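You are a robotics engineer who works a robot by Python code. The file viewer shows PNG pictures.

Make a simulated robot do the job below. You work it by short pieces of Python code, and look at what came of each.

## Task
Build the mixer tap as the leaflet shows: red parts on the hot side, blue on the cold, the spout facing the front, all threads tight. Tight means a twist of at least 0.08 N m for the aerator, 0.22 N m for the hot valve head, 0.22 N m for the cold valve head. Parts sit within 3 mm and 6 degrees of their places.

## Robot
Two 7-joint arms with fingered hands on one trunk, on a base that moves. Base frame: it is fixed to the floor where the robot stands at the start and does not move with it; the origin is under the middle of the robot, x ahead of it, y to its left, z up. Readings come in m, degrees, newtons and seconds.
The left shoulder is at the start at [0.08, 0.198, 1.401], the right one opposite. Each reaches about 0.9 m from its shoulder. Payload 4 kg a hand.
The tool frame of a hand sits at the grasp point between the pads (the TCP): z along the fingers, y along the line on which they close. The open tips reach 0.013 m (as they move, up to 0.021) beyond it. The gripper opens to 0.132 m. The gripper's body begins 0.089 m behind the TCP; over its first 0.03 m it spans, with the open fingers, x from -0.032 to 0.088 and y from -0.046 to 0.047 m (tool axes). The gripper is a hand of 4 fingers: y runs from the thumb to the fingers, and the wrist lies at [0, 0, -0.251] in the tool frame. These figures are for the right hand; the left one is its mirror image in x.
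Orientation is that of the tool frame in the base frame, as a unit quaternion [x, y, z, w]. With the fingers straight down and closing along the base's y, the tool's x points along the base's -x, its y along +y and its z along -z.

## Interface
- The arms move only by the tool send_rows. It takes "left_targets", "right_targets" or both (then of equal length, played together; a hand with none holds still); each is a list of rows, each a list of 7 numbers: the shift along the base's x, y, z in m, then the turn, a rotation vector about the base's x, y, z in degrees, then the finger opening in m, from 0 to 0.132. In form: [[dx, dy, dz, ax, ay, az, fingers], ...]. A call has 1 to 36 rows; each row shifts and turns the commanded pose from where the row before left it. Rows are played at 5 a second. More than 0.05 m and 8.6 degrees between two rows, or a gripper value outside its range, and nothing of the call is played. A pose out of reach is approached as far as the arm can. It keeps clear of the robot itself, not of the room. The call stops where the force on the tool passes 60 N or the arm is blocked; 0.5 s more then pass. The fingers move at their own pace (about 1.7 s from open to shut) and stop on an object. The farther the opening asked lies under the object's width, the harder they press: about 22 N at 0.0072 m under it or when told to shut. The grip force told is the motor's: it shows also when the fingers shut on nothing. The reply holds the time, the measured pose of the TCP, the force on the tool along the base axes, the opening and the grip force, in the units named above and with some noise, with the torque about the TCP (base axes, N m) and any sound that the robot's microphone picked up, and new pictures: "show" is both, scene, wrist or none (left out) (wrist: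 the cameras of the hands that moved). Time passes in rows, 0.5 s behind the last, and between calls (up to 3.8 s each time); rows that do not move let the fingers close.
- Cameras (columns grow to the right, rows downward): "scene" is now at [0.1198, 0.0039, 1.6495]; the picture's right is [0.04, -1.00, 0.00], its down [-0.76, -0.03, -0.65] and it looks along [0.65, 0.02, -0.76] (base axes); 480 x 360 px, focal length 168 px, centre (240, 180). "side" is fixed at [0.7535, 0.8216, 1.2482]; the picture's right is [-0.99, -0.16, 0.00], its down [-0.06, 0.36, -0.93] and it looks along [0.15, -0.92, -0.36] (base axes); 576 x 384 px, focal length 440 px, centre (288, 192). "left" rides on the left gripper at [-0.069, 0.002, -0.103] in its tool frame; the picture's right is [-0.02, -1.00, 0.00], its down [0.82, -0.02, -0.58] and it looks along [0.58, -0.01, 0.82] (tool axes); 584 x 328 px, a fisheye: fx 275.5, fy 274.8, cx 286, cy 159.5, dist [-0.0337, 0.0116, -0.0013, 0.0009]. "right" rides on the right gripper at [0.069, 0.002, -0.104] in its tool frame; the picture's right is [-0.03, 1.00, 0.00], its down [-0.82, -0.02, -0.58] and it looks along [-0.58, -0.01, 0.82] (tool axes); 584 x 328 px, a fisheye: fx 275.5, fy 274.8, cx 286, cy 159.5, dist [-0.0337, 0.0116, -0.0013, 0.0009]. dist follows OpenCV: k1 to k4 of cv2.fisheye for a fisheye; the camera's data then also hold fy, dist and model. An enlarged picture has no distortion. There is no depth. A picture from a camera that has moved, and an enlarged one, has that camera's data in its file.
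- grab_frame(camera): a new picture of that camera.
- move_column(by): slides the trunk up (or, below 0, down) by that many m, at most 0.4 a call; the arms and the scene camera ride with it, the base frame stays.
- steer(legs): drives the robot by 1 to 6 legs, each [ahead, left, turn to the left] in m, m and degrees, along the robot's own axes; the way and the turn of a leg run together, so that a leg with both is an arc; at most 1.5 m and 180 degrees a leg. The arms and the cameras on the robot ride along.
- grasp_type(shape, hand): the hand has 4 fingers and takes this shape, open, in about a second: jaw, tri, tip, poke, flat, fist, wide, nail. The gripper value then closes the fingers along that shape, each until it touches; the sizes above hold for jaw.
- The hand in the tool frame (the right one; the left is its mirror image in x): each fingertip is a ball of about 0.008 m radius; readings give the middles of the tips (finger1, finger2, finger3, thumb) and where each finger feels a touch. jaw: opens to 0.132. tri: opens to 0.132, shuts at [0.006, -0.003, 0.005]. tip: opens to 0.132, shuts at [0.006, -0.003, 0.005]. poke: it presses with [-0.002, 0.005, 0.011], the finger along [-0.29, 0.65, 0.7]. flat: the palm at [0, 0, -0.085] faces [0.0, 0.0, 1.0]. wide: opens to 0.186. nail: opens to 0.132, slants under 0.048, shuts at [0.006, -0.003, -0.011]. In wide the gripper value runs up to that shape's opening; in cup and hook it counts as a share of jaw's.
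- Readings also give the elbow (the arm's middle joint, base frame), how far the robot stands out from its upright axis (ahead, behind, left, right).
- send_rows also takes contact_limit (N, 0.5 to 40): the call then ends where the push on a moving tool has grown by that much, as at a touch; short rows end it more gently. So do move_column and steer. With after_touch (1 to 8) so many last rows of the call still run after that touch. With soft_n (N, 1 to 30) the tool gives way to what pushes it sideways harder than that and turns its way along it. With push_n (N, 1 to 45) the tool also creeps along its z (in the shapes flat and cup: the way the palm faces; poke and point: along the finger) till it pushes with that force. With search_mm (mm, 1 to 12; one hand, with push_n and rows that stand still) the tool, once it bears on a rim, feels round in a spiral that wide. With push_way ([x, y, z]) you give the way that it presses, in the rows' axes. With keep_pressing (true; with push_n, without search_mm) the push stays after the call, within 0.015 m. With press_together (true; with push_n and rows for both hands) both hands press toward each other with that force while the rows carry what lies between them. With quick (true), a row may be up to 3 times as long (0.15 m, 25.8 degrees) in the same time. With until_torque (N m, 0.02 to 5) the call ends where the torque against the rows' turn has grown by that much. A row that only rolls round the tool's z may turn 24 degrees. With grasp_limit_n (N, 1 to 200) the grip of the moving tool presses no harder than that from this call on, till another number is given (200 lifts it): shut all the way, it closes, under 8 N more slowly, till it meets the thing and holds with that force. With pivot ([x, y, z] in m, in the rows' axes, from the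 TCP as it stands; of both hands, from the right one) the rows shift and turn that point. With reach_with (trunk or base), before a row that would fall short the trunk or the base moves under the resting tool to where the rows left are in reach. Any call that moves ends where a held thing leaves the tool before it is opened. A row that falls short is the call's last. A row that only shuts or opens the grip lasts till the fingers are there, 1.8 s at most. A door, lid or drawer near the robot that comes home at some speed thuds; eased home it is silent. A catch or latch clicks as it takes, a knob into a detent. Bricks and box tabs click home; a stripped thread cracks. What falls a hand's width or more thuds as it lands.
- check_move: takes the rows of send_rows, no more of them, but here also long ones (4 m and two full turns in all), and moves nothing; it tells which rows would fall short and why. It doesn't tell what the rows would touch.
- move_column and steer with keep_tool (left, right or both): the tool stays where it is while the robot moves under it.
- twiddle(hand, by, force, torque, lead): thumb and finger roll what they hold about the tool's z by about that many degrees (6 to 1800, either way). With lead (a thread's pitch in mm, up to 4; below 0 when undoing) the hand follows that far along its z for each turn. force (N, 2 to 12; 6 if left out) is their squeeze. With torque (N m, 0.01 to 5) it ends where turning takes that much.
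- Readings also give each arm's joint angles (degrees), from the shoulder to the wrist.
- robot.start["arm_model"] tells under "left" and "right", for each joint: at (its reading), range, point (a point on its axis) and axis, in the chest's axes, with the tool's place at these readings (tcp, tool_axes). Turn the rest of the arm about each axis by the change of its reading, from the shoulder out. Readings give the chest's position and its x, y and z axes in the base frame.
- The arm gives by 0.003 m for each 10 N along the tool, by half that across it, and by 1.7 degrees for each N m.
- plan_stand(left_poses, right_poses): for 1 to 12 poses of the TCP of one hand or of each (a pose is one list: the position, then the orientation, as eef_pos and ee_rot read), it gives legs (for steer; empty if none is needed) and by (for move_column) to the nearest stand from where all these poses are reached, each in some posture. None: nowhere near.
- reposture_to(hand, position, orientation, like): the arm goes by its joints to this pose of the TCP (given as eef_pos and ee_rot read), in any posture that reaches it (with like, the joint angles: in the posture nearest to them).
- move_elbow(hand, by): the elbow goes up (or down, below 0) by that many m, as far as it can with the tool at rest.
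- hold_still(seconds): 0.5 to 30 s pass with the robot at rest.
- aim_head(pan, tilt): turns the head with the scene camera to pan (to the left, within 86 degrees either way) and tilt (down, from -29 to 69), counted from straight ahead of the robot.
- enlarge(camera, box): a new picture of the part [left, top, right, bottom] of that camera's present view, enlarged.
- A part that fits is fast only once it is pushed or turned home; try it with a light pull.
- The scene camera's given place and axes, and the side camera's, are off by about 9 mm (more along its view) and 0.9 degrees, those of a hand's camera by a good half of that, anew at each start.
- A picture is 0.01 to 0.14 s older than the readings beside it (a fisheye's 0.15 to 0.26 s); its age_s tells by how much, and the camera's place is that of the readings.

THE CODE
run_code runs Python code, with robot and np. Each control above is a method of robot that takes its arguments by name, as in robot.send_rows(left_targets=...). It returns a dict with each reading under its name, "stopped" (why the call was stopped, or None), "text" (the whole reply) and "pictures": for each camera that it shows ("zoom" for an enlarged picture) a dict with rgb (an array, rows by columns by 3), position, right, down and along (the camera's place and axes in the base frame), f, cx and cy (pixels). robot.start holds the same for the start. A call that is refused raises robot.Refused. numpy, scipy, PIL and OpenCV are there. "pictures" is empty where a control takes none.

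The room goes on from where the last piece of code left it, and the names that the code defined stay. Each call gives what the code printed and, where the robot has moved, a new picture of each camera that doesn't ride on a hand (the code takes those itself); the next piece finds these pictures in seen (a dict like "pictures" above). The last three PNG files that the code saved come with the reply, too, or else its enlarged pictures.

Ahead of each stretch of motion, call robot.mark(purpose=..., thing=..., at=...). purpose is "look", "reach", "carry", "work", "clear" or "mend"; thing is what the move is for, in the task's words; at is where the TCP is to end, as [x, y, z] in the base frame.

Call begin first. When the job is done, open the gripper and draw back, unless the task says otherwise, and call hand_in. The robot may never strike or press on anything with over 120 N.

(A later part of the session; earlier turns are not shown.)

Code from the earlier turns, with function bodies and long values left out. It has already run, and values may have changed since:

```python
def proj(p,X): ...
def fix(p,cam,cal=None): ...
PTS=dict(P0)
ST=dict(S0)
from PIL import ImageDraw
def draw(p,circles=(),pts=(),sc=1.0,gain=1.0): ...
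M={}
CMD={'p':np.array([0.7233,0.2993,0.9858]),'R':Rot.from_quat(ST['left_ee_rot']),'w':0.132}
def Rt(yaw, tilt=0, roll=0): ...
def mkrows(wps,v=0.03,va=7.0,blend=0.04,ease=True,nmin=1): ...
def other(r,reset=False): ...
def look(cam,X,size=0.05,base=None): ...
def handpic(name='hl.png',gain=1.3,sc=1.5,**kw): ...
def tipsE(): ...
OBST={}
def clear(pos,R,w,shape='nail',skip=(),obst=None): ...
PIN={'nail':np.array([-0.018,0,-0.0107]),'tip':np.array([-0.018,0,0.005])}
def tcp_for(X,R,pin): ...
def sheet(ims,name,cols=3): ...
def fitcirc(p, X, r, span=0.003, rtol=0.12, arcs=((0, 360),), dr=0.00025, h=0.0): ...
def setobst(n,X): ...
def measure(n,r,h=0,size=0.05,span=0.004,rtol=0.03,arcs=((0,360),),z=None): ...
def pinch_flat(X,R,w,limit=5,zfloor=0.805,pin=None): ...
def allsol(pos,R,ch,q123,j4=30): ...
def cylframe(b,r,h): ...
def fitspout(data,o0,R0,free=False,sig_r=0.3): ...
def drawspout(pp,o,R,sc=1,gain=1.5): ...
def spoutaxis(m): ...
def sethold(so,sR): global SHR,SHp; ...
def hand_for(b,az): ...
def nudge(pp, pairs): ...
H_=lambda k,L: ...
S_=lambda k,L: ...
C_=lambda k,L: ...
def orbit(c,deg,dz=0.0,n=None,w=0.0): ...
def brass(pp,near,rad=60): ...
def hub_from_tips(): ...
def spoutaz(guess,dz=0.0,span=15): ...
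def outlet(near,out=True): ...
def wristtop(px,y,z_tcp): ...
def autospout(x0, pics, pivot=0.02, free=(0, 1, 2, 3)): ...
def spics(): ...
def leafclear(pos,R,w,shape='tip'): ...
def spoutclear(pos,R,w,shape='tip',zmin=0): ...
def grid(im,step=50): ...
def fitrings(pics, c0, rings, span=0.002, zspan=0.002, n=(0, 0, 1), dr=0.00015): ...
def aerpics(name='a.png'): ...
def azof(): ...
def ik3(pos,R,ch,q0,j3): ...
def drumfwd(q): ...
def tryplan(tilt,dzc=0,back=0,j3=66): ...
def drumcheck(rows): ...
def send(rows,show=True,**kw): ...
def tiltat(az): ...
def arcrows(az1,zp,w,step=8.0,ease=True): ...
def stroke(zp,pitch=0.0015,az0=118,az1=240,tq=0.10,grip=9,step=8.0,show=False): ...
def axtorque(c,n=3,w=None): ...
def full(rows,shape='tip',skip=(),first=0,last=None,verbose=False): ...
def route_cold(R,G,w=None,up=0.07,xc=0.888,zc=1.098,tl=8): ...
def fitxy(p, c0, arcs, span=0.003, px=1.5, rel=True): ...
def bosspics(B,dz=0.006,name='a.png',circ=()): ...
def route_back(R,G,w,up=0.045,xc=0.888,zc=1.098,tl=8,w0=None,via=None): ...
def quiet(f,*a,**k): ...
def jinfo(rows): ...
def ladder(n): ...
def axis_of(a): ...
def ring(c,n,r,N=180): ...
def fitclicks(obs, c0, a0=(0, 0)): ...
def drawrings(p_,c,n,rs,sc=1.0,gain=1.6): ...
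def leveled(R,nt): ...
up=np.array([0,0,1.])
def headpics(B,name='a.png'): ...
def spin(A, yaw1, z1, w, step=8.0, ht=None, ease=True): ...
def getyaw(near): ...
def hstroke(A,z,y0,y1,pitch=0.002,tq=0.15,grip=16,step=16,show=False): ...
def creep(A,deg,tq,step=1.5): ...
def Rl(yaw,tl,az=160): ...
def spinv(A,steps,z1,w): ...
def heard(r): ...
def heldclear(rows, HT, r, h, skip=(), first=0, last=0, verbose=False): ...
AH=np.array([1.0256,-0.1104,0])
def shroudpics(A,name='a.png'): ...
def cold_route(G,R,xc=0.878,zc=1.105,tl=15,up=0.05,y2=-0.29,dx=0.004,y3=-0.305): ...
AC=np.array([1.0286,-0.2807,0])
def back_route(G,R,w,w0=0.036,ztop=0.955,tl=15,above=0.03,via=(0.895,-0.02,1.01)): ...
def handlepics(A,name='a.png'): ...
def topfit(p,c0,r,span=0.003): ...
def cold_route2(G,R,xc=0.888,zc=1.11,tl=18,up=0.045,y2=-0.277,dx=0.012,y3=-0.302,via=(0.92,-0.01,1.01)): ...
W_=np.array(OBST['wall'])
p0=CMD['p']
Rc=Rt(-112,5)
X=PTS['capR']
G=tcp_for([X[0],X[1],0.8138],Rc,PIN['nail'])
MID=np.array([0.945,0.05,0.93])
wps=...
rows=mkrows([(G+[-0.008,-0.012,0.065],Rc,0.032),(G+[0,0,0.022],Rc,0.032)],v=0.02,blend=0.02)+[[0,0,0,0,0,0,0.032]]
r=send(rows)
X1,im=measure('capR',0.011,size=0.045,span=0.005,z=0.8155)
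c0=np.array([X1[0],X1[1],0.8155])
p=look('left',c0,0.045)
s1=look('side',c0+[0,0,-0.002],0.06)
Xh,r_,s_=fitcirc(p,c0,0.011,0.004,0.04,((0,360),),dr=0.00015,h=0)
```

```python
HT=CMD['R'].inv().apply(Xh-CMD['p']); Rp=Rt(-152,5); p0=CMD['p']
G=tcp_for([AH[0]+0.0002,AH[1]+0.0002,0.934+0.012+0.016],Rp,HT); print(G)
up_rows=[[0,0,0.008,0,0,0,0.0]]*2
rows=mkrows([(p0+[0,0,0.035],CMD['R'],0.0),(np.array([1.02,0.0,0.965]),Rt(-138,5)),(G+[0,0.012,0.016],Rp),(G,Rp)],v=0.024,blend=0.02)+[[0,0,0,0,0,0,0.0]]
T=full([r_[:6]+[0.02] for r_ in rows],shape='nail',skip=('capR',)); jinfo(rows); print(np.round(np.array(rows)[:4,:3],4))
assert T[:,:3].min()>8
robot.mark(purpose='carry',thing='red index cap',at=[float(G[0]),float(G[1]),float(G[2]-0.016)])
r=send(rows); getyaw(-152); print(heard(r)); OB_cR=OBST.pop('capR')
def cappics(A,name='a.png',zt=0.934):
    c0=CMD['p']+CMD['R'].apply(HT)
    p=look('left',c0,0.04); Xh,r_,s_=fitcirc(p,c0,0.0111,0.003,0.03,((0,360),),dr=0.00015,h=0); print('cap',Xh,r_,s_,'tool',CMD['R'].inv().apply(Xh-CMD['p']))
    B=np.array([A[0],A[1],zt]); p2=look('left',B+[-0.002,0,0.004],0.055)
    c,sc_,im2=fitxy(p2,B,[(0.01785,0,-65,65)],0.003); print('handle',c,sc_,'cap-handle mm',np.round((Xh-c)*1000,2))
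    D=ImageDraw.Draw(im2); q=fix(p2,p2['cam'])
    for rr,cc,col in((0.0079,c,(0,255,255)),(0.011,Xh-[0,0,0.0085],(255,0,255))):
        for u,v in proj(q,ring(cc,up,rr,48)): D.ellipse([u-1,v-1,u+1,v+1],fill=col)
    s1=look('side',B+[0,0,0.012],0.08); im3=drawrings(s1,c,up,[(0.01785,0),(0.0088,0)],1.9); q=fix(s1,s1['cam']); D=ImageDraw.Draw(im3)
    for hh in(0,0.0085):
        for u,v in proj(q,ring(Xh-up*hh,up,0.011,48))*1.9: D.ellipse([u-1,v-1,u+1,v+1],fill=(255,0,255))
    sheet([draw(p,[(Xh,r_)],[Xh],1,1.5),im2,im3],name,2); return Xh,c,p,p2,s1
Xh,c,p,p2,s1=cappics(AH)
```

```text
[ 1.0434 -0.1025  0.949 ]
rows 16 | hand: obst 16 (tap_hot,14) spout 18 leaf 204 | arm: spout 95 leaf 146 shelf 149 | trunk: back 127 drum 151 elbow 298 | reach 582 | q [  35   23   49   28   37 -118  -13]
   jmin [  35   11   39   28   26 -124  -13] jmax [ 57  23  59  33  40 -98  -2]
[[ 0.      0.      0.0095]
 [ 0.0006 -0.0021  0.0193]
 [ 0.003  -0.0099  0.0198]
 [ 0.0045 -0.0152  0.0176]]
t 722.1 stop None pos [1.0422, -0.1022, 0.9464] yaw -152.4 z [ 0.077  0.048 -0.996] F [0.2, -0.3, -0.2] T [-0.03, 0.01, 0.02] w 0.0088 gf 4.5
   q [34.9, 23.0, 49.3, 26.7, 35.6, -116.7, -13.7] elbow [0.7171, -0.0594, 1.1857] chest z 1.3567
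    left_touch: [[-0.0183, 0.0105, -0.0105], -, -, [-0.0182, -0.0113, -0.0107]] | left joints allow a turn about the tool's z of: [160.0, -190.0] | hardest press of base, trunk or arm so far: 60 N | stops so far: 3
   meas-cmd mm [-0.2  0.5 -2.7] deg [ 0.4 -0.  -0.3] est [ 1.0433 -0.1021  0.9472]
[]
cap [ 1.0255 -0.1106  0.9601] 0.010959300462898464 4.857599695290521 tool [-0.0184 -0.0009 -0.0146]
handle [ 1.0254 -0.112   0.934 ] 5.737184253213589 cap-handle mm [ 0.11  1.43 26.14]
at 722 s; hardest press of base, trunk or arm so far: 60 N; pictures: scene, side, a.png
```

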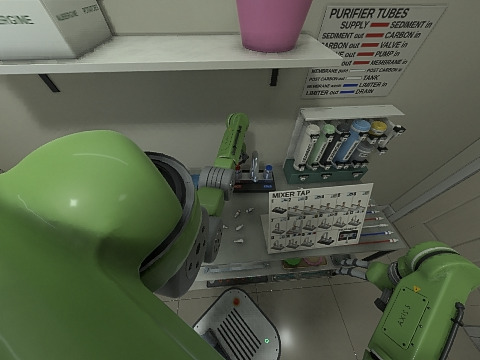

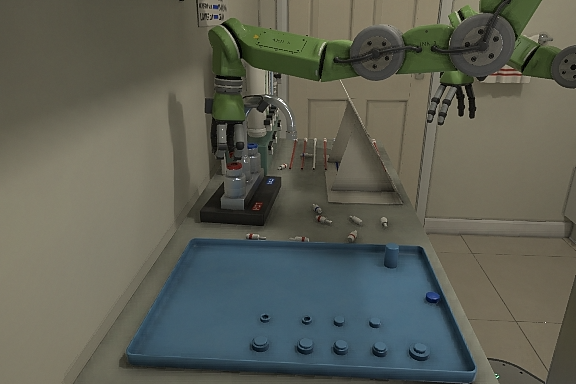

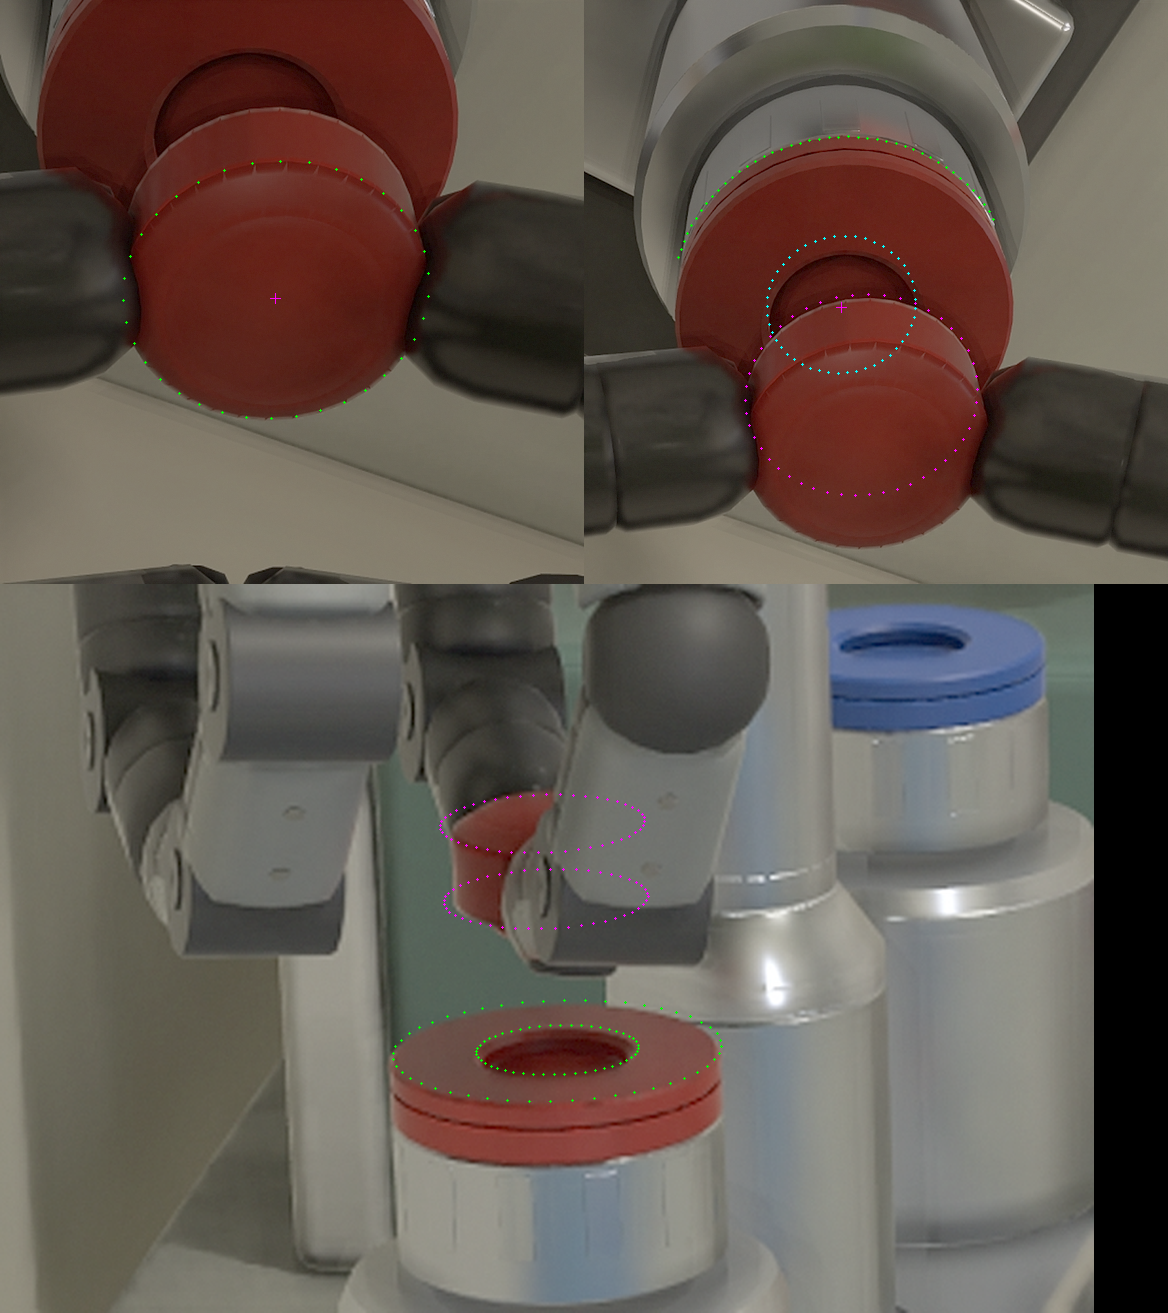

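```python
def hfit(p2,B):
    c,sc_,im=fitxy(p2,B,[(0.01785,-0.0072,-60,60),(0.0079,-0.0008,-55,55),(0.01785,-0.0006,60,105),(0.01785,-0.0006,-105,-60)],0.003); return c,sc_,im
c,sc_,im=hfit(p2,np.array([AH[0],AH[1],0.9338])); print(c,sc_,np.round((Xh-c)*1000,2))
c2,sc2,im2=fitxy(p2,c,[(0.0079,-0.0008,-60,60)],0.001); print(c2,sc2)
c3,sc3,im3=fitxy(p2,c+[0,0,-0.0245],[(0.0232,0,-70,70)],0.0015); print('shroud',c3,sc3)
sheet([im,im2,im3],'a.png',3)
```

```text
[ 1.0274 -0.1106  0.9338] 4.725960127779296 [-1.87  0.03 26.34]
[ 1.0273 -0.1105  0.9338] 4.766634507412554
shroud [ 1.027  -0.1112  0.9093] 4.781837624670043
at 722 s; hardest press of base, trunk or arm so far: 60 N; pictures: a.png
```

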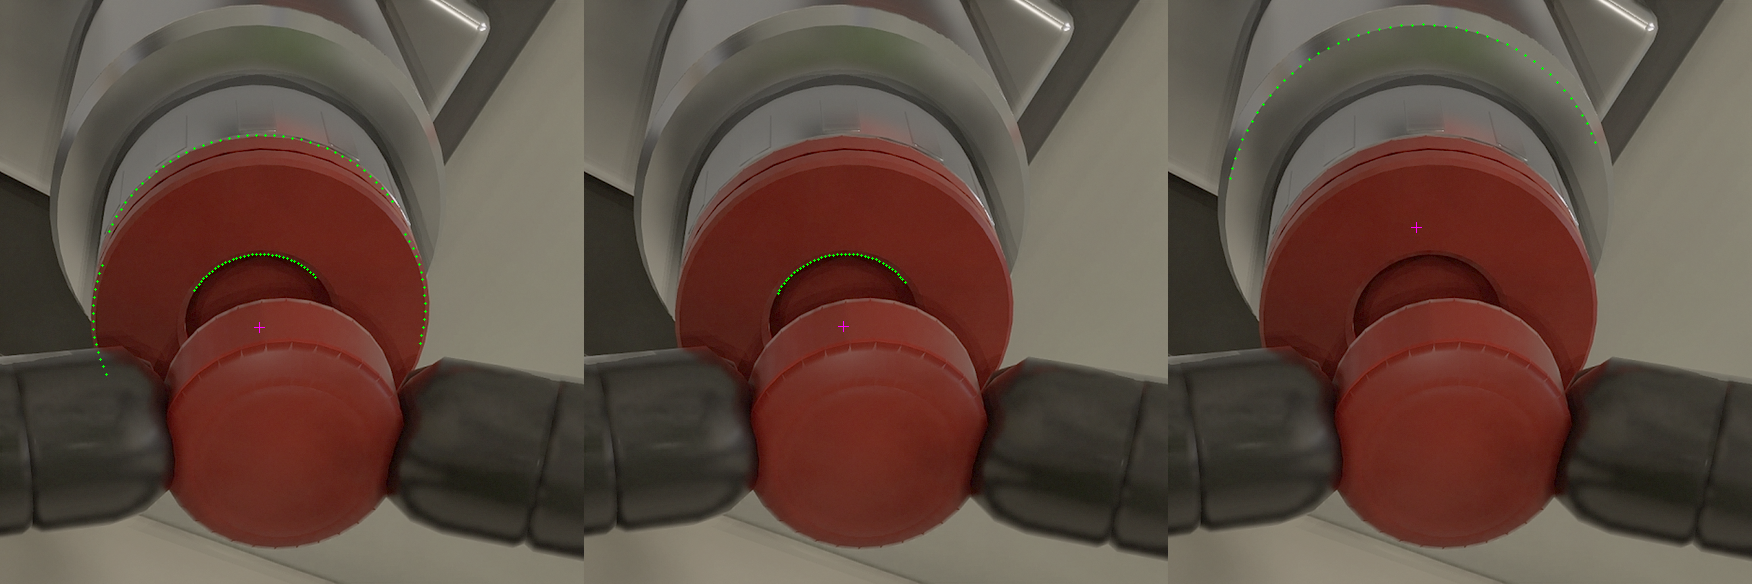

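```python
def cappics(A,name='a.png',zt=0.9338):
    c0=CMD['p']+CMD['R'].apply(HT)
    p=look('left',c0,0.04); Xh,r_,s_=fitcirc(p,c0,0.0111,0.003,0.03,((0,360),),dr=0.00015,h=0); print('cap',Xh,r_,s_,'tool',CMD['R'].inv().apply(Xh-CMD['p']))
    B=np.array([A[0],A[1],zt]); p2=look('left',B+[-0.002,0,0.004],0.055)
    c,sc_,im2=fitxy(p2,B,[(0.01785,-0.0072,-60,60),(0.01785,-0.0006,55,85),(0.01785,-0.0006,-85,-55)],0.003); print('handle',c,sc_,'cap-handle mm',np.round((Xh-c)*1000,2))
    D=ImageDraw.Draw(im2); q=fix(p2,p2['cam'])
    for rr,cc,col in((0.0079,c,(0,255,255)),(0.011,Xh-[0,0,0.0085],(255,0,255))):
        for u,v in proj(q,ring(cc,up,rr,48)): D.ellipse([u-1,v-1,u+1,v+1],fill=col)
    s1=look('side',B+[0,0,0.008],0.08); im3=drawrings(s1,c,up,[(0.01785,0),(0.0088,0)],1.9); q=fix(s1,s1['cam']); D=ImageDraw.Draw(im3)
    for hh in(0,0.0085):
        for u,v in proj(q,ring(Xh-up*hh,up,0.011,48))*1.9: D.ellipse([u-1,v-1,u+1,v+1],fill=(255,0,255))
    sheet([draw(p,[(Xh,r_)],[Xh],1,1.5),im2,im3],name,2); return Xh,c,p,p2,s1
HT=CMD['R'].inv().apply(Xh-CMD['p'])
r=send([[0.0008,0,-0.002,0,0,0,0.0],[0.0008,0,-0.004,0,0,0,0.0],[0,0,-0.003,0,0,0,0.0],[0,0,-0.0015,0,0,0,0.0],[0,0,0,0,0,0,0.0]],contact_limit=2.5)
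Xh,c,p,p2,s1=cappics(np.array([1.027,-0.1106]))
```

```text
t 723.3 stop None pos [1.0459, -0.1016, 0.9365] yaw -152.4 z [ 0.077  0.048 -0.996] F [-0.5, 0.0, 0.3] T [-0.01, -0.01, -0.04] w 0.0088 gf 4.8
   q [35.0, 23.9, 47.1, 26.5, 34.4, -114.4, -14.8] elbow [0.7194, -0.0587, 1.1858] chest z 1.3567
    left_touch: [[-0.0176, 0.0095, -0.0103], -, -, [-0.0182, -0.0116, -0.011]] | left joints allow a turn about the tool's z of: [160.0, -190.0] | hardest press of base, trunk or arm so far: 60 N | stops so far: 3
   meas-cmd mm [ 0.9  0.6 -1. ] deg [ 0.2  0.  -0.1] est [ 1.0453 -0.1019  0.9363]
cap [ 1.0275 -0.1103  0.9492] 0.010966109339011102 4.815982011811861 tool [-0.0184 -0.0009 -0.0146]
handle [ 1.0268 -0.1103  0.9338] 5.361508462998439 cap-handle mm [ 0.78 -0.03 15.39]
at 723 s; hardest press of base, trunk or arm so far: 60 N; pictures: scene, side, a.png
```

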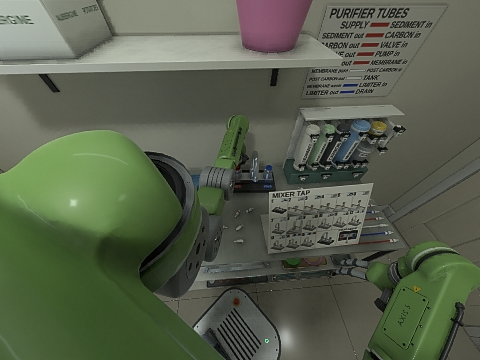

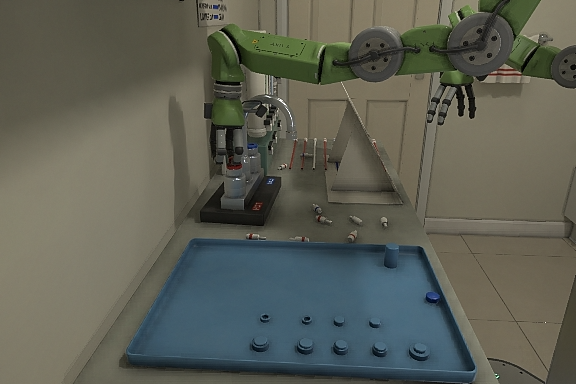

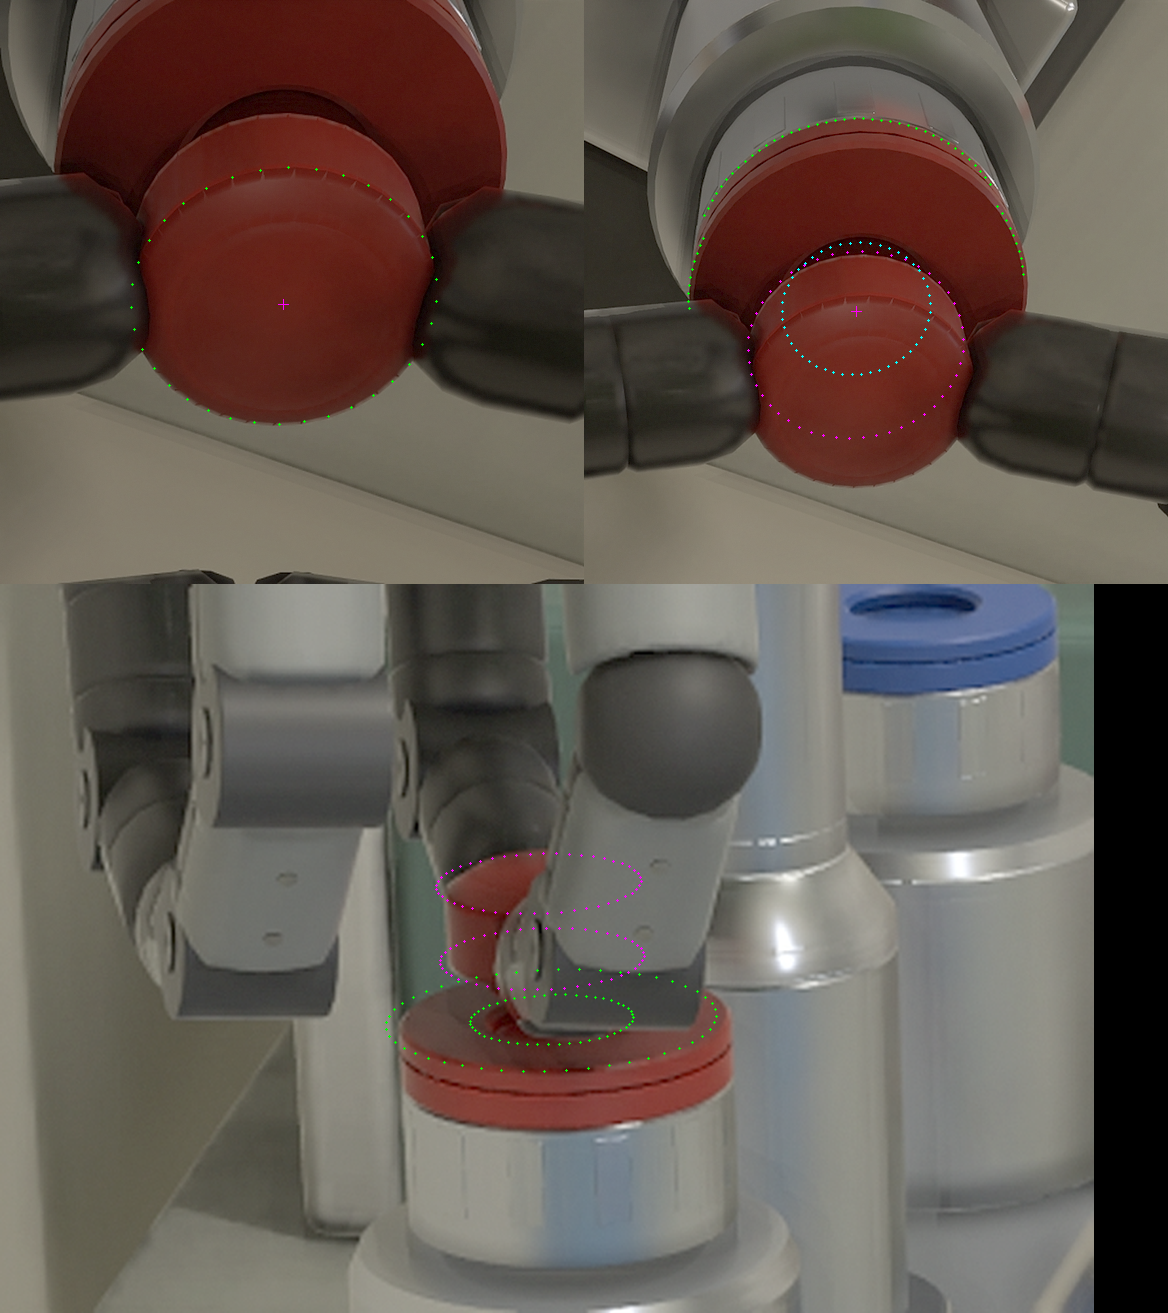

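```python
r=send([[-0.001,0,-0.0005,0,0,0,0.0],[0,0,-0.001,0,0,0,0.0]]+[[0,0,-0.001,0,0,0,0.0]]*6,contact_limit=2.0); print(heard(r))
Xh,c,p,p2,s1=cappics(np.array([1.0265,-0.1104]))
```

```text
t 725.5 stop stopped in row 8 (left hand): the force on the tool changed by as much as was asked; the commanded pose now lies on the row's line, as far along as the tool got pos [1.0444, -0.1029, 0.9315] yaw -152.4 z [ 0.075  0.045 -0.996] F [-1.5, 0.3, 1.5] T [-0.02, 0.04, 0.03] w 0.0089 gf 5.2
   q [34.9, 23.8, 46.8, 26.5, 34.2, -113.9, -15.0] elbow [0.7191, -0.0601, 1.181] chest z 1.3567
    left_touch: [[-0.0178, 0.0101, -0.0098], -, -, [-0.0194, -0.0129, -0.0098]] | left joints allow a turn about the tool's z of: [160.0, -190.0] | hardest press of base, trunk or arm so far: 60 N | stops so far: 3 | stopped in row 8 (left hand): the force on the tool changed by as much as was asked; the commanded pose now lies on the row's line, as far along as the tool got
   meas-cmd mm [ 0.2 -1.   2.3] deg [-0.   0.1 -0.1] est [ 1.0445 -0.1029  0.9311]
[]
cap [ 1.0267 -0.1111  0.944 ] 0.010945610481670458 4.8205159039375856 tool [-0.0184 -0.0011 -0.0146]
handle [ 1.0263 -0.1108  0.9338] 5.307005278041905 cap-handle mm [ 0.44 -0.33 10.21]
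at 725 s; hardest press of base, trunk or arm so far: 60 N; pictures: scene, side, a.png
```

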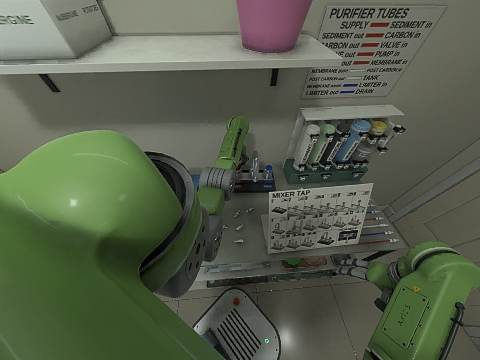

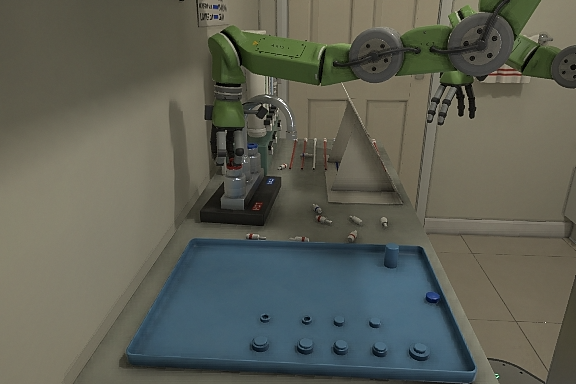

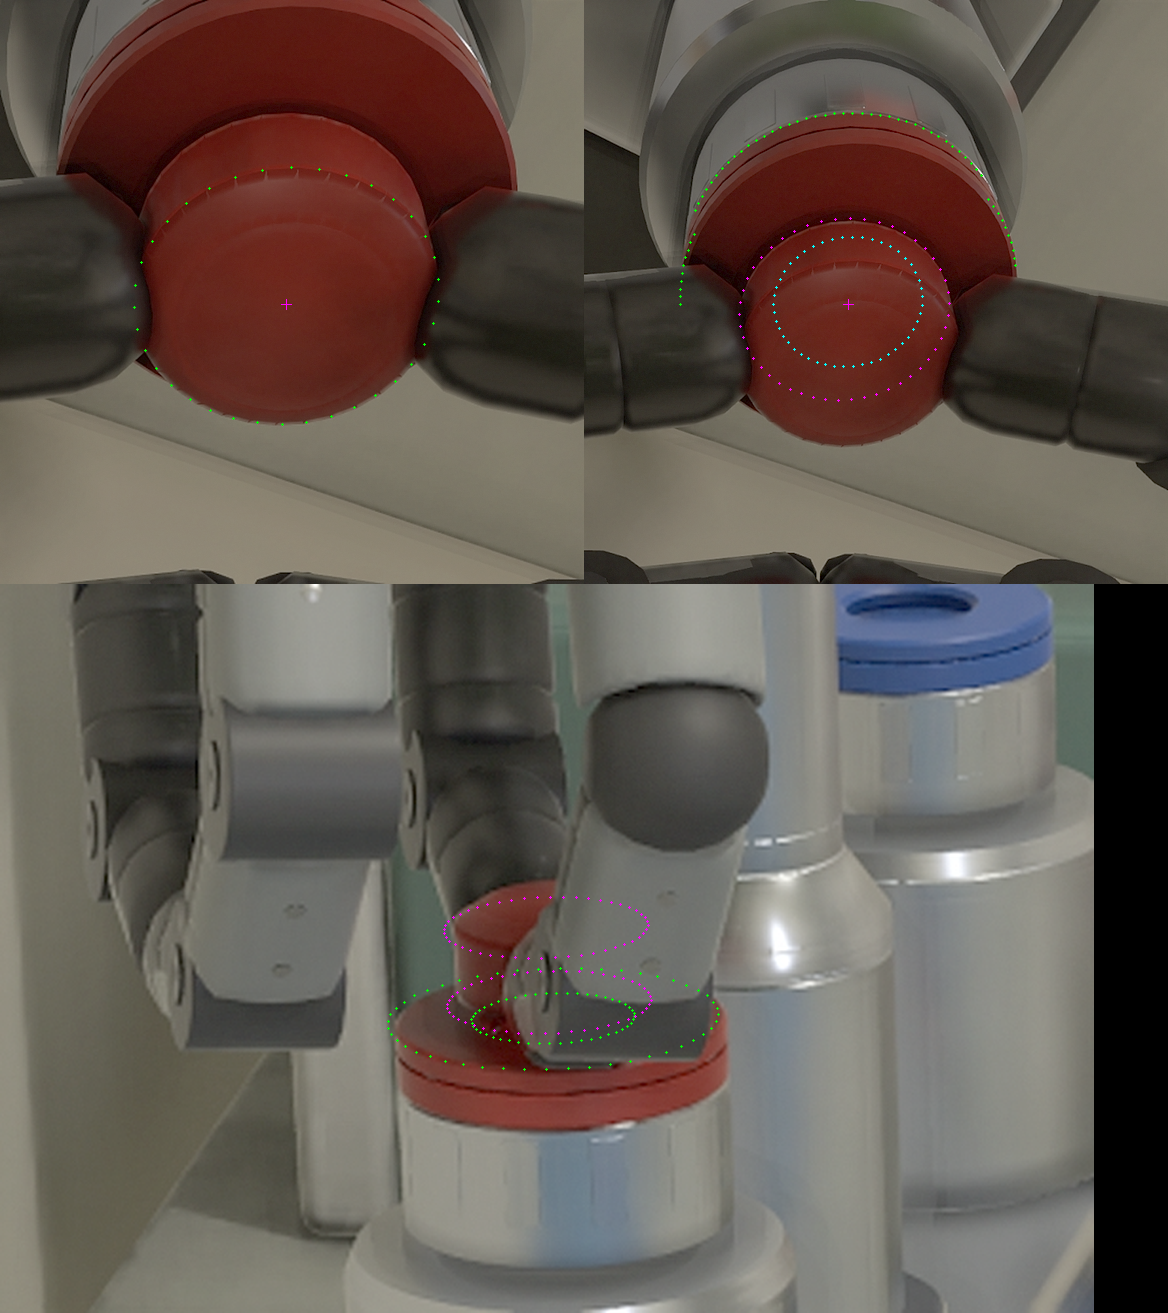

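```python
robot.mark(purpose='clear',thing='red index cap',at=[float(x) for x in CMD['p']+[0,0,0.014]])
r=send([[0,0,0,0,0,0,0.03],[0,0,0.004,0,0,0,0.03],[0,0,0.006,0,0,0,0.03],[0,0,0.004,0,0,0,0.03],[0,0,0,0,0,0,0.03]]); print(heard(r),ST['left_fingertips'])
def seatpics(A,name='a.png',zt=0.9338,h=0.0095):
    B=np.array([A[0],A[1],zt]); p2=look('left',B+[-0.002,0,0.004],0.05)
    c,sc_,im2=fitxy(p2,B,[(0.01785,-0.0072,-60,60),(0.01785,-0.0006,55,85),(0.01785,-0.0006,-85,-55)],0.003)
    Xc,r_,s_=fitcirc(p2,c+[0,0,h],0.011,0.003,0.02,((0,360),),dr=0.00015,h=0); print('handle',c,'cap',Xc,r_,s_,'cap-handle',np.round((Xc-c)*1000,2))
    D=ImageDraw.Draw(im2); q=fix(p2,p2['cam'])
    for u,v in proj(q,ring(Xc,up,r_,48)): D.ellipse([u-1,v-1,u+1,v+1],fill=(255,0,255))
    s1=look('side',B+[0,0,0.005],0.06)
    sheet([im2,grid(draw(s1,[],[],1.6,1.7))],name,2); return Xc,c,p2,s1
Xc,c,p2,s1=seatpics(np.array([1.0265,-0.1106]))
```

```text
t 727.9 stop None pos [1.0433, -0.1017, 0.9451] yaw -152.4 z [ 0.079  0.048 -0.996] F [-0.5, -0.3, 0.1] T [0.05, 0.02, 0.01] w 0.0307 gf 0.0
   q [35.0, 23.3, 49.1, 26.4, 35.4, -116.2, -14.0] elbow [0.7225, -0.0593, 1.1884] chest z 1.3567
    left joints allow a turn about the tool's z of: [160.0, -190.0] | hardest press of base, trunk or arm so far: 60 N | stops so far: 3
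   meas-cmd mm [-1.   1.5  0.1] deg [ 0.1 -0.2 -0. ] est [ 1.044  -0.1022  0.9451]
[] [[-0.0179, 0.0232, -0.0108], [0.018, 0.0222, -0.0105], [0.0186, -0.0229, -0.0113], [-0.0186, -0.0228, -0.0111]]
handle [ 1.0268 -0.1097  0.9338] cap [ 1.0267 -0.1098  0.9433] 0.011068641450359722 6.023102245603088 cap-handle [-0.13 -0.03  9.5 ]
at 728 s; hardest press of base, trunk or arm so far: 60 N; pictures: scene, side, a.png
```

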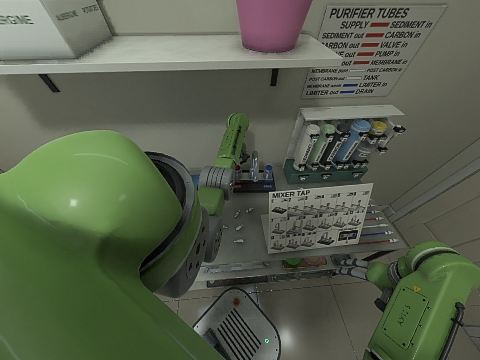

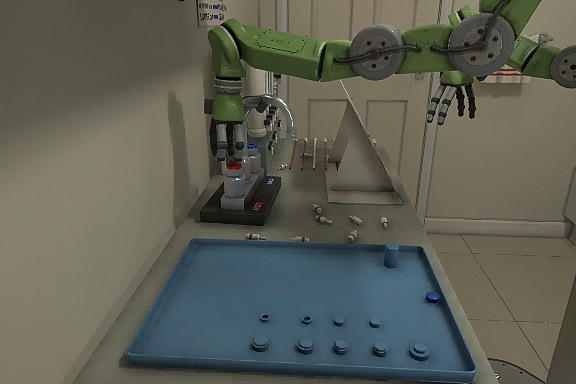

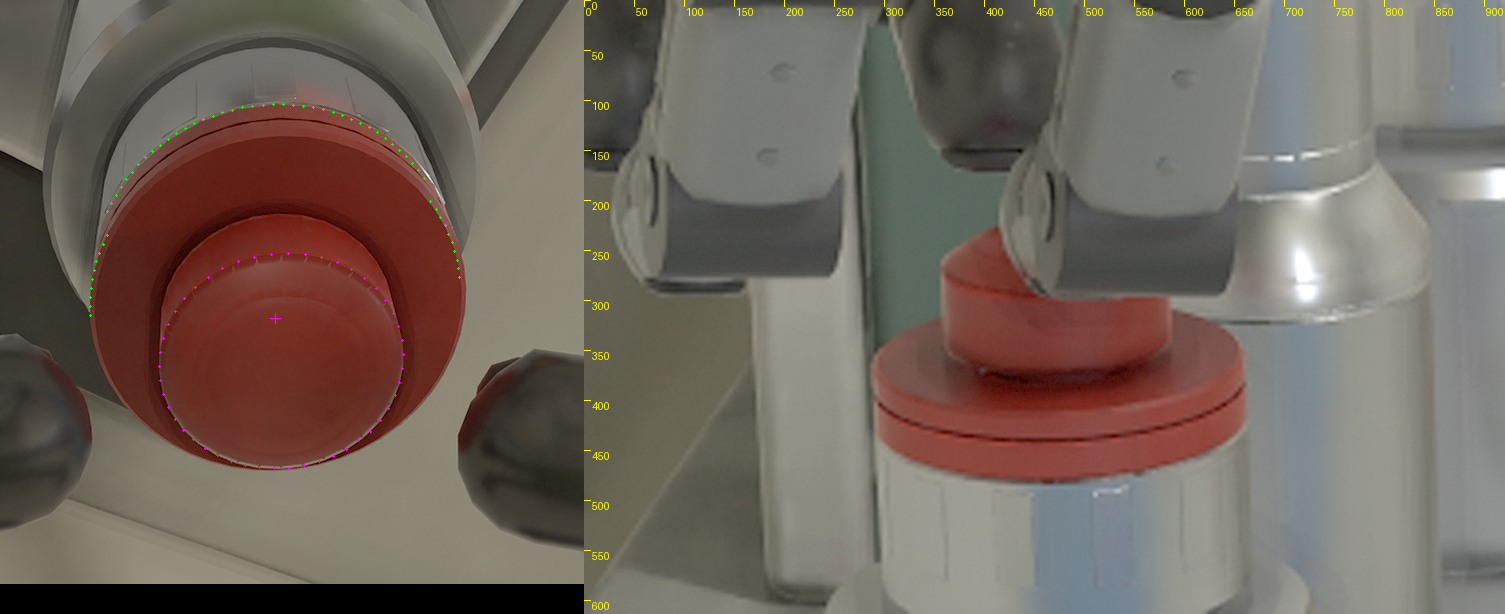

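```python
PP=np.array([-0.018,0,-0.003]); Gp=tcp_for([1.0263,-0.1101,0.9455],CMD['R'],PP); d=Gp-CMD['p']; print(d)
robot.mark(purpose='work',thing='red index cap (press home)',at=[float(x) for x in Gp-[0,0,0.002]])
r=send([[float(d[0]),float(d[1]),0.004,0,0,0,0.03],[0,0,0,0,0,0,0.0]],grasp_limit_n=12,show=False); print(ST['left_fingertips'],ST['left_force'])
r=send([[0,0,-0.0015,0,0,0,0.0]]*2+[[0,0,-0.001,0,0,0,0.0]]*12,contact_limit=12); print(heard(r),ST['left_fingertips'])
s1=look('side',np.array([1.0256,-0.1104,0.939]),0.06); p=look('left',np.array([1.0256,-0.1104,0.939]),0.055)
sheet([draw(p,[],[],1,1.6),grid(draw(s1,[],[],1.6,1.7))],'a.png',2)
```

```text
[-0.0016  0.0005 -0.001 ]
[[-0.018, 0.0037, -0.0118], [0.0182, 0.0061, -0.0096], [0.0178, -0.0063, -0.0099], [-0.018, -0.0067, -0.0108]] [-0.7, 0.2, -0.4]
t 733.1 stop None pos [1.043, -0.1011, 0.9404] yaw -152.6 z [ 0.078  0.042 -0.996] F [-2.2, 1.0, 8.2] T [-0.05, 0.17, -0.03] w 0.0003 gf 12.1
   q [35.0, 23.5, 48.2, 26.2, 35.0, -115.1, -14.6] elbow [0.7218, -0.0556, 1.1838] chest z 1.3578
    left joints allow a turn about the tool's z of: [160.0, -190.0] | heard: snap | hardest press of base, trunk or arm so far: 60 N | stops so far: 3
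   meas-cmd mm [0.7 0.2 6. ] deg [-0.2 -0.  -0.1] est [ 1.0431 -0.1013  0.9402]
['heard: snap'] [[-0.0181, 0.0043, -0.0126], [0.0182, 0.0061, -0.0096], [0.0183, -0.0065, -0.0108], [-0.0183, -0.0064, -0.0122]]
at 733 s; hardest press of base, trunk or arm so far: 60 N; pictures: scene, side, a.png
```

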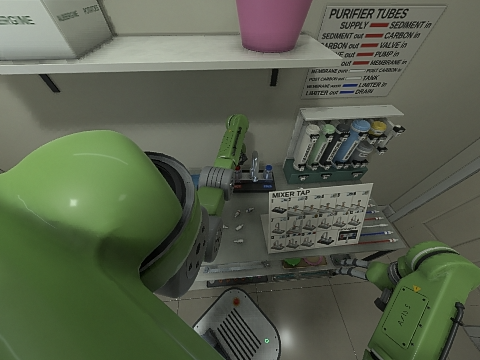

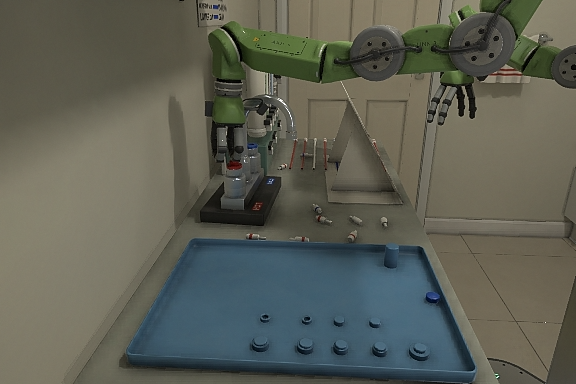

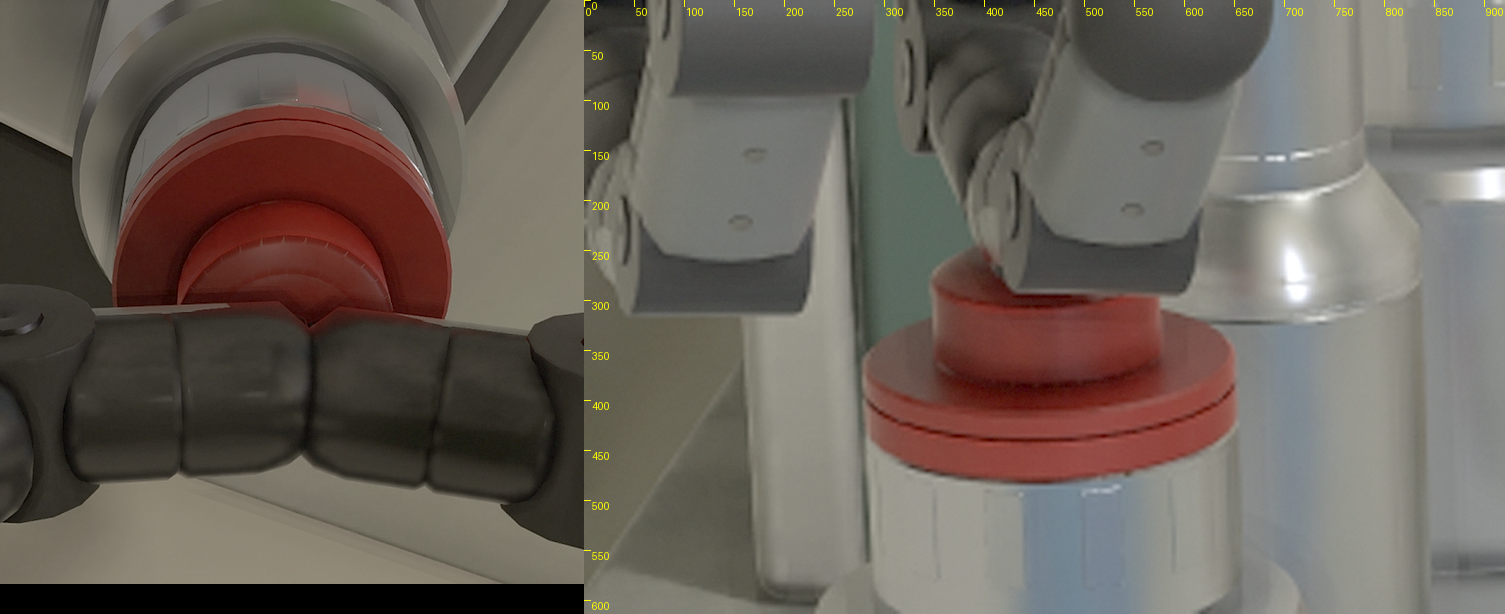

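```python
OBST['tap_hot']=[(AH[0],AH[1],0.0245,0.9097),(AH[0],AH[1],0.018,0.934),(AH[0],AH[1],0.011,0.944)]
X=PTS['capB']; Rc=Rt(-176.3,3); G=tcp_for([X[0]+0.001,X[1],0.8125],Rc,PIN['nail']); print(G); p0=CMD['p']
wps=[(p0+[0,0.001,0.035],CMD['R'],0.0),(np.array([0.97,0.03,0.96]),Rt(-160,4),0.036),(np.array([0.76,0.185,0.90]),Rt(-174,3)),(G+[0.01,0.003,0.06],Rc),(G+[0,0,0.034],Rc)]
rows=mkrows(wps,v=0.033,blend=0.025)+[[0,0,0,0,0,0,0.036]]; T=full(rows,shape='nail',skip=('capB',),verbose=True); jinfo(rows)
rows2=rows+[[0,0,-0.017,0,0,0,0.036]]*2; T=full(rows2,shape='nail',skip=('capB',),first=len(rows)); print(np.round(T[-1]))
print(robot.check_move(left_targets=rows2)['text'])
```

```text
[0.6326 0.1685 0.8028]
0 [ 1.043 -0.101  0.953] [ 10  21 204  98 148 161 163 185 337 566] [  35   23   50   26   36 -117  -14] tap_hot
1 [ 1.038 -0.092  0.97 ] [ 27  23 204 114 156 144 157 179 331 555] [  36   21   54   26   38 -121  -13] tap_hot
2 [ 1.024 -0.067  0.971] [ 29  44 206 130 165 142 143 164 317 539] [  38   16   59   29   40 -124  -15] tap_hot
3 [ 1.008 -0.038  0.968] [ 36  74 212 147 176 145 129 148 300 522] [  42   10   63   32   42 -126  -19] tap_hot
4 [ 0.992 -0.01   0.965] [ 53 105 224 166 189 148 117 133 285 507] [  45    4   66   36   44 -127  -23] tap_hot
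5 [0.976 0.018 0.961] [ 78 138 239 187 203 151 108 119 271 493] [  48    0   68   39   45 -129  -27] tap_hot
6 [0.955 0.041 0.956] [101 157 251 206 215 157  98 103 252 476] [  52   -6   71   42   46 -130  -31] tap_hot
7 [0.929 0.06  0.948] [124 171 262 223 226 163  87  85 230 457] [  54  -12   73   47   47 -131  -35] tap_hot
8 [0.904 0.079 0.941] [125 190 276 241 237 171  80  68 208 440] [  58  -18   74   52   48 -132  -39] wall
9 [0.878 0.098 0.934] [123 212 293 261 250 182  76  56 188 424] [  61  -23   75   56   48 -132  -44] wall
10 [0.852 0.117 0.926] [123 236 305 281 262 196  75  46 169 410] [  65  -28   75   61   49 -132  -50] wall
11 [0.827 0.136 0.919] [124 260 318 301 273 211  77  41 151 399] [  69  -32   74   65   49 -132  -56] wall
12 [0.801 0.155 0.912] [114 284 333 322 280 228  82  39 136 390] [  74  -35   73   69   49 -131  -62] stub5
13 [0.775 0.173 0.904] [100 310 350 341 285 246  89  41 124 383] [  79  -37   72   72   49 -131  -69] stub5
14 [0.747 0.182 0.896] [ 89 329 359 356 289 268  96  43 108 373] [  83  -40   70   76   49 -130  -75] stub5
15 [0.717 0.18  0.886] [ 76 341 357 367 291 294 101  43  88 357] [  87  -45   68   82   48 -129  -80] peg
16 [0.686 0.176 0.876] [ 64 354 356 378 291 320 109  47  71 344] [  91  -49   65   87   47 -126  -86] peg
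17 [0.656 0.173 0.865] [ 57 370 355 387 290 348 120  54  61 334] [  95  -52   62   92   45 -124  -93] peg
18 [0.637 0.17  0.849] [ 36 382 354 392 287 373 127  61  58 336] [  98  -53   58   94   43 -120  -98] wall
19 [0.633 0.168 0.837] [ 23 386 353 392 285 385 129  63  57 343] [  99  -53   56   94   42 -117 -101] wall
20 [0.633 0.168 0.837] [ 23 386 353 392 285 385 129  63  57 343] [  99  -53   56   94   42 -117 -101] wall
rows 21 | hand: obst 10 (tap_hot,0) spout 21 leaf 204 | arm: spout 98 leaf 148 shelf 142 | trunk: back 75 drum 39 elbow 57 | reach 566 | q [  99  -53   56   94   42 -117 -101]
   jmin [  35  -53   50   26   36 -132 -101] jmax [  99   23   75   94   49 -117  -13]
rows 23 | hand: obst 2 (wall,22) spout 391 leaf 204 | arm: spout 98 leaf 148 shelf 142 | trunk: back 75 drum 39 elbow 57 | reach 566 | q [  99  -50   51   91   38 -110 -105]
[  2. 396. 355. 389. 280. 410. 128.  64.  58. 369.]
every row is in reach
left fingertips at the last pose, as now bent (base frame): [[0.614, 0.162, 0.808], [0.65, 0.163, 0.808], [0.649, 0.175, 0.809], [0.613, 0.173, 0.808]]
at 733 s; hardest press of base, trunk or arm so far: 60 N; pictures: scene, side
```

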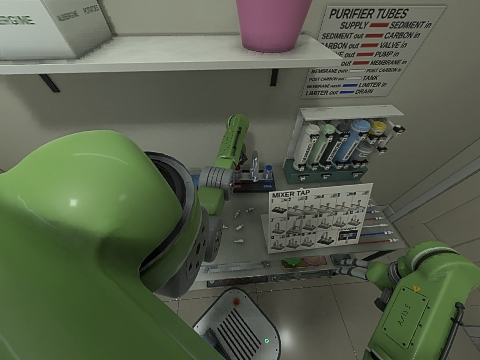

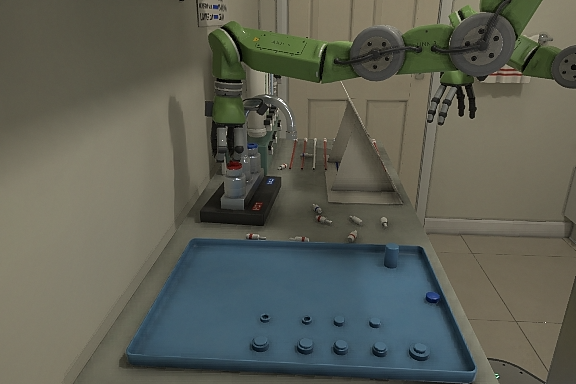

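```python
CMD['p']=CMD['p']-[0,0,0.0058]; p0=CMD['p']
wps=[(p0+[0,0.001,0.04],CMD['R'],0.0),(np.array([0.97,0.03,0.96]),Rt(-160,4),0.036),(np.array([0.74,0.19,0.895]),Rt(-175,3))]
rows=mkrows(wps,v=0.033,blend=0.025); T=full(rows,shape='nail',skip=('capB',),first=1)
robot.mark(purpose='reach',thing='blue index cap',at=[float(x) for x in G])
r=send(rows); getyaw(-175); print(heard(r))
rows=mkrows([(G+[0.012,0.004,0.055],Rc,0.036),(G+[0,0,0.03],Rc)],v=0.022,blend=0.02)+[[0,0,0,0,0,0,0.036]]; T=full(rows,shape='nail',skip=('capB',),verbose=True); jinfo(rows)
s1=look('side',np.array([1.0256,-0.1104,0.935]),0.07); sheet([grid(draw(s1,[],[],1.6,1.7))],'a.png',2)
```

```text
rows 16 | hand: obst 25 (tap_hot,1) spout 21 leaf 204 | arm: spout 98 leaf 148 shelf 137 | trunk: back 73 drum 36 elbow 108 | reach 566 | q [  85  -40   70   77   50 -132  -77]
t 737.4 stop None pos [0.7387, 0.1875, 0.8943] yaw -175.0 z [ 0.056  0.008 -0.998] F [-0.9, -0.4, -0.3] T [-0.02, -0.02, 0.02] w 0.0356 gf 0.1
   q [85.4, -39.8, 70.8, 74.6, 48.1, -128.9, -78.5] elbow [0.4903, -0.0098, 1.0997] chest z 1.3541
    left joints allow a turn about the tool's z of: [110.0, -260.0] | hardest press of base, trunk or arm so far: 60 N | stops so far: 3
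   meas-cmd mm [-0.4 -2.6 -0.4] deg [ 0.2 -0.2  0.2] est [0.7397 0.188  0.8947]
[]
0 [0.732 0.187 0.892] [ 85 339 364 365 291 281 101  46 105 372] [  86  -41   70   76   48 -128  -80] stub5
1 [0.716 0.184 0.886] [ 78 345 362 370 291 295 104  46  94 365] [  88  -44   69   79   47 -127  -82] peg
2 [0.698 0.181 0.878] [ 69 352 360 376 291 312 108  47  83 357] [  90  -46   68   82   46 -126  -86] peg
3 [0.679 0.178 0.871] [ 63 360 359 381 291 329 113  50  73 350] [  92  -49   66   85   46 -124  -89] peg
4 [0.661 0.175 0.864] [ 58 369 357 387 290 347 119  55  67 344] [  95  -51   64   88   45 -123  -93] peg
5 [0.646 0.172 0.853] [ 44 378 356 391 288 365 125  59  63 343] [  97  -52   62   90   43 -120  -97] wall
6 [0.636 0.17  0.84 ] [ 28 384 354 393 285 381 128  62  61 347] [  99  -53   59   91   42 -117 -100] wall
7 [0.633 0.168 0.833] [ 20 387 354 393 284 388 129  64  60 351] [  99  -52   58   91   41 -116 -102] wall
8 [0.633 0.168 0.833] [ 20 387 354 393 284 388 129  64  60 351] [  99  -52   58   91   41 -116 -102] wall
rows 9 | hand: obst 20 (wall,7) spout 339 leaf 354 | arm: spout 365 leaf 284 shelf 281 | trunk: back 101 drum 46 elbow 60 | reach 372 | q [  99  -52   58   91   41 -116 -102]
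   jmin [  86  -53   58   76   41 -128 -102] jmax [  99  -41   70   91   48 -116  -80]
at 737 s; hardest press of base, trunk or arm so far: 60 N; pictures: scene, side, a.png
```

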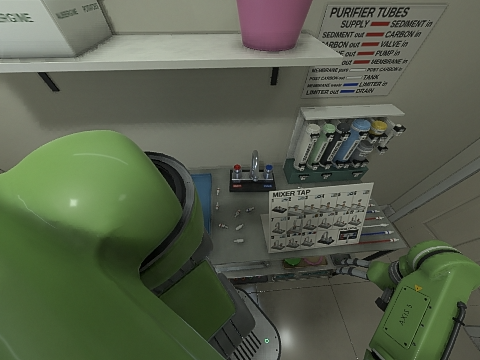

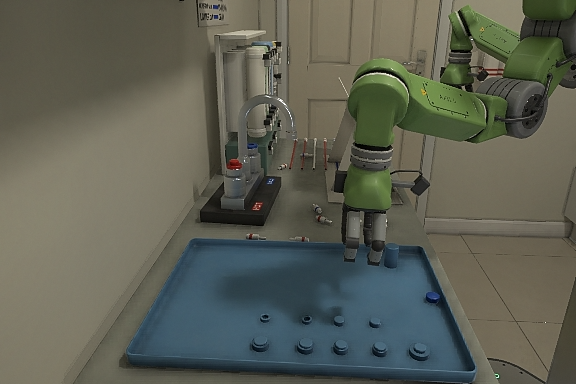

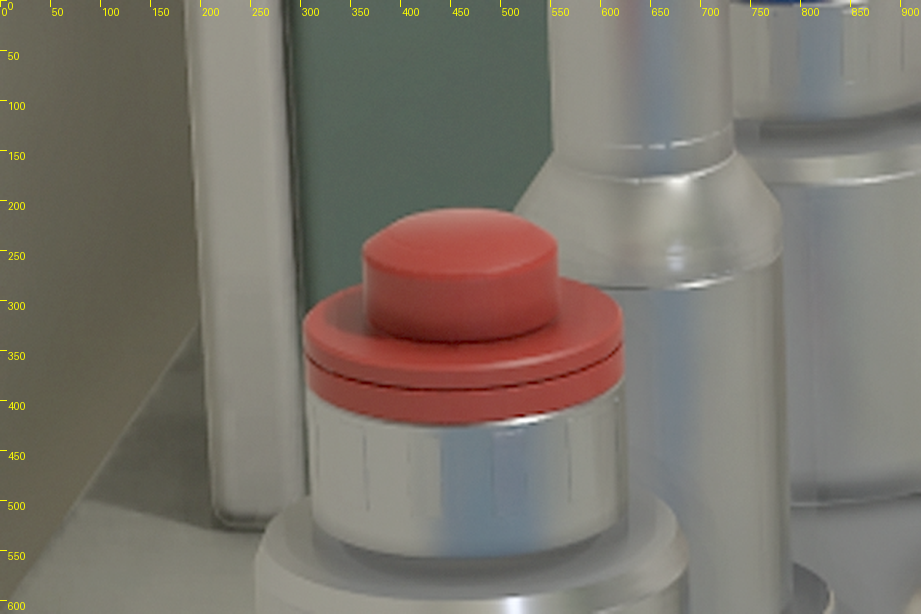

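```python
r=send(rows); getyaw(-176); print(heard(r))
X1,im=measure('capB',0.011,size=0.06,span=0.005,z=0.8155)
p=M['capB'][0]; im=draw(p,[(X1,0.011)],[X1]+[np.array([w_[0],w_[1],0.818]) for w_ in W_ if abs(w_[1]-0.167)<0.03 and w_[0]<0.62][::3],1.3,1.5)
s1=look('side',X1+[0,0,0.012],0.09)
sheet([grid(im),grid(draw(s1,[],[],1.7,1.6))],'a.png',2); print(ST['left_fingertips'],tipsE())
```

```text
t 739.6 stop None pos [0.6316, 0.1688, 0.8338] yaw -176.0 z [ 0.048  0.004 -0.999] F [-0.5, 0.0, -0.7] T [-0.01, 0.01, 0.02] w 0.0356 gf 0.0
   q [99.2, -52.5, 59.1, 88.6, 39.9, -114.2, -102.3] elbow [0.4368, -0.0813, 1.0944] chest z 1.3574
    left joints allow a turn about the tool's z of: [70.0, -280.0] | hardest press of base, trunk or arm so far: 60 N | stops so far: 3
   meas-cmd mm [-0.3  0.5  0.9] deg [0.  0.2 0.4] est [0.6325 0.1687 0.8332]
[]
capB [0.612  0.1656 0.8155] [-1.1 -1.7 -0.8] r 0.0110 s 4.1
[[-0.018, 0.0264, -0.0115], [0.0178, 0.026, -0.0114], [0.0175, -0.0259, -0.0113], [-0.0175, -0.0262, -0.0107]] [[0.6158 0.1411 0.8438]
 [0.6514 0.144  0.8455]
 [0.6476 0.1957 0.8454]
 [0.6127 0.1936 0.8431]]
at 740 s; hardest press of base, trunk or arm so far: 60 N; pictures: scene, side, a.png
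```

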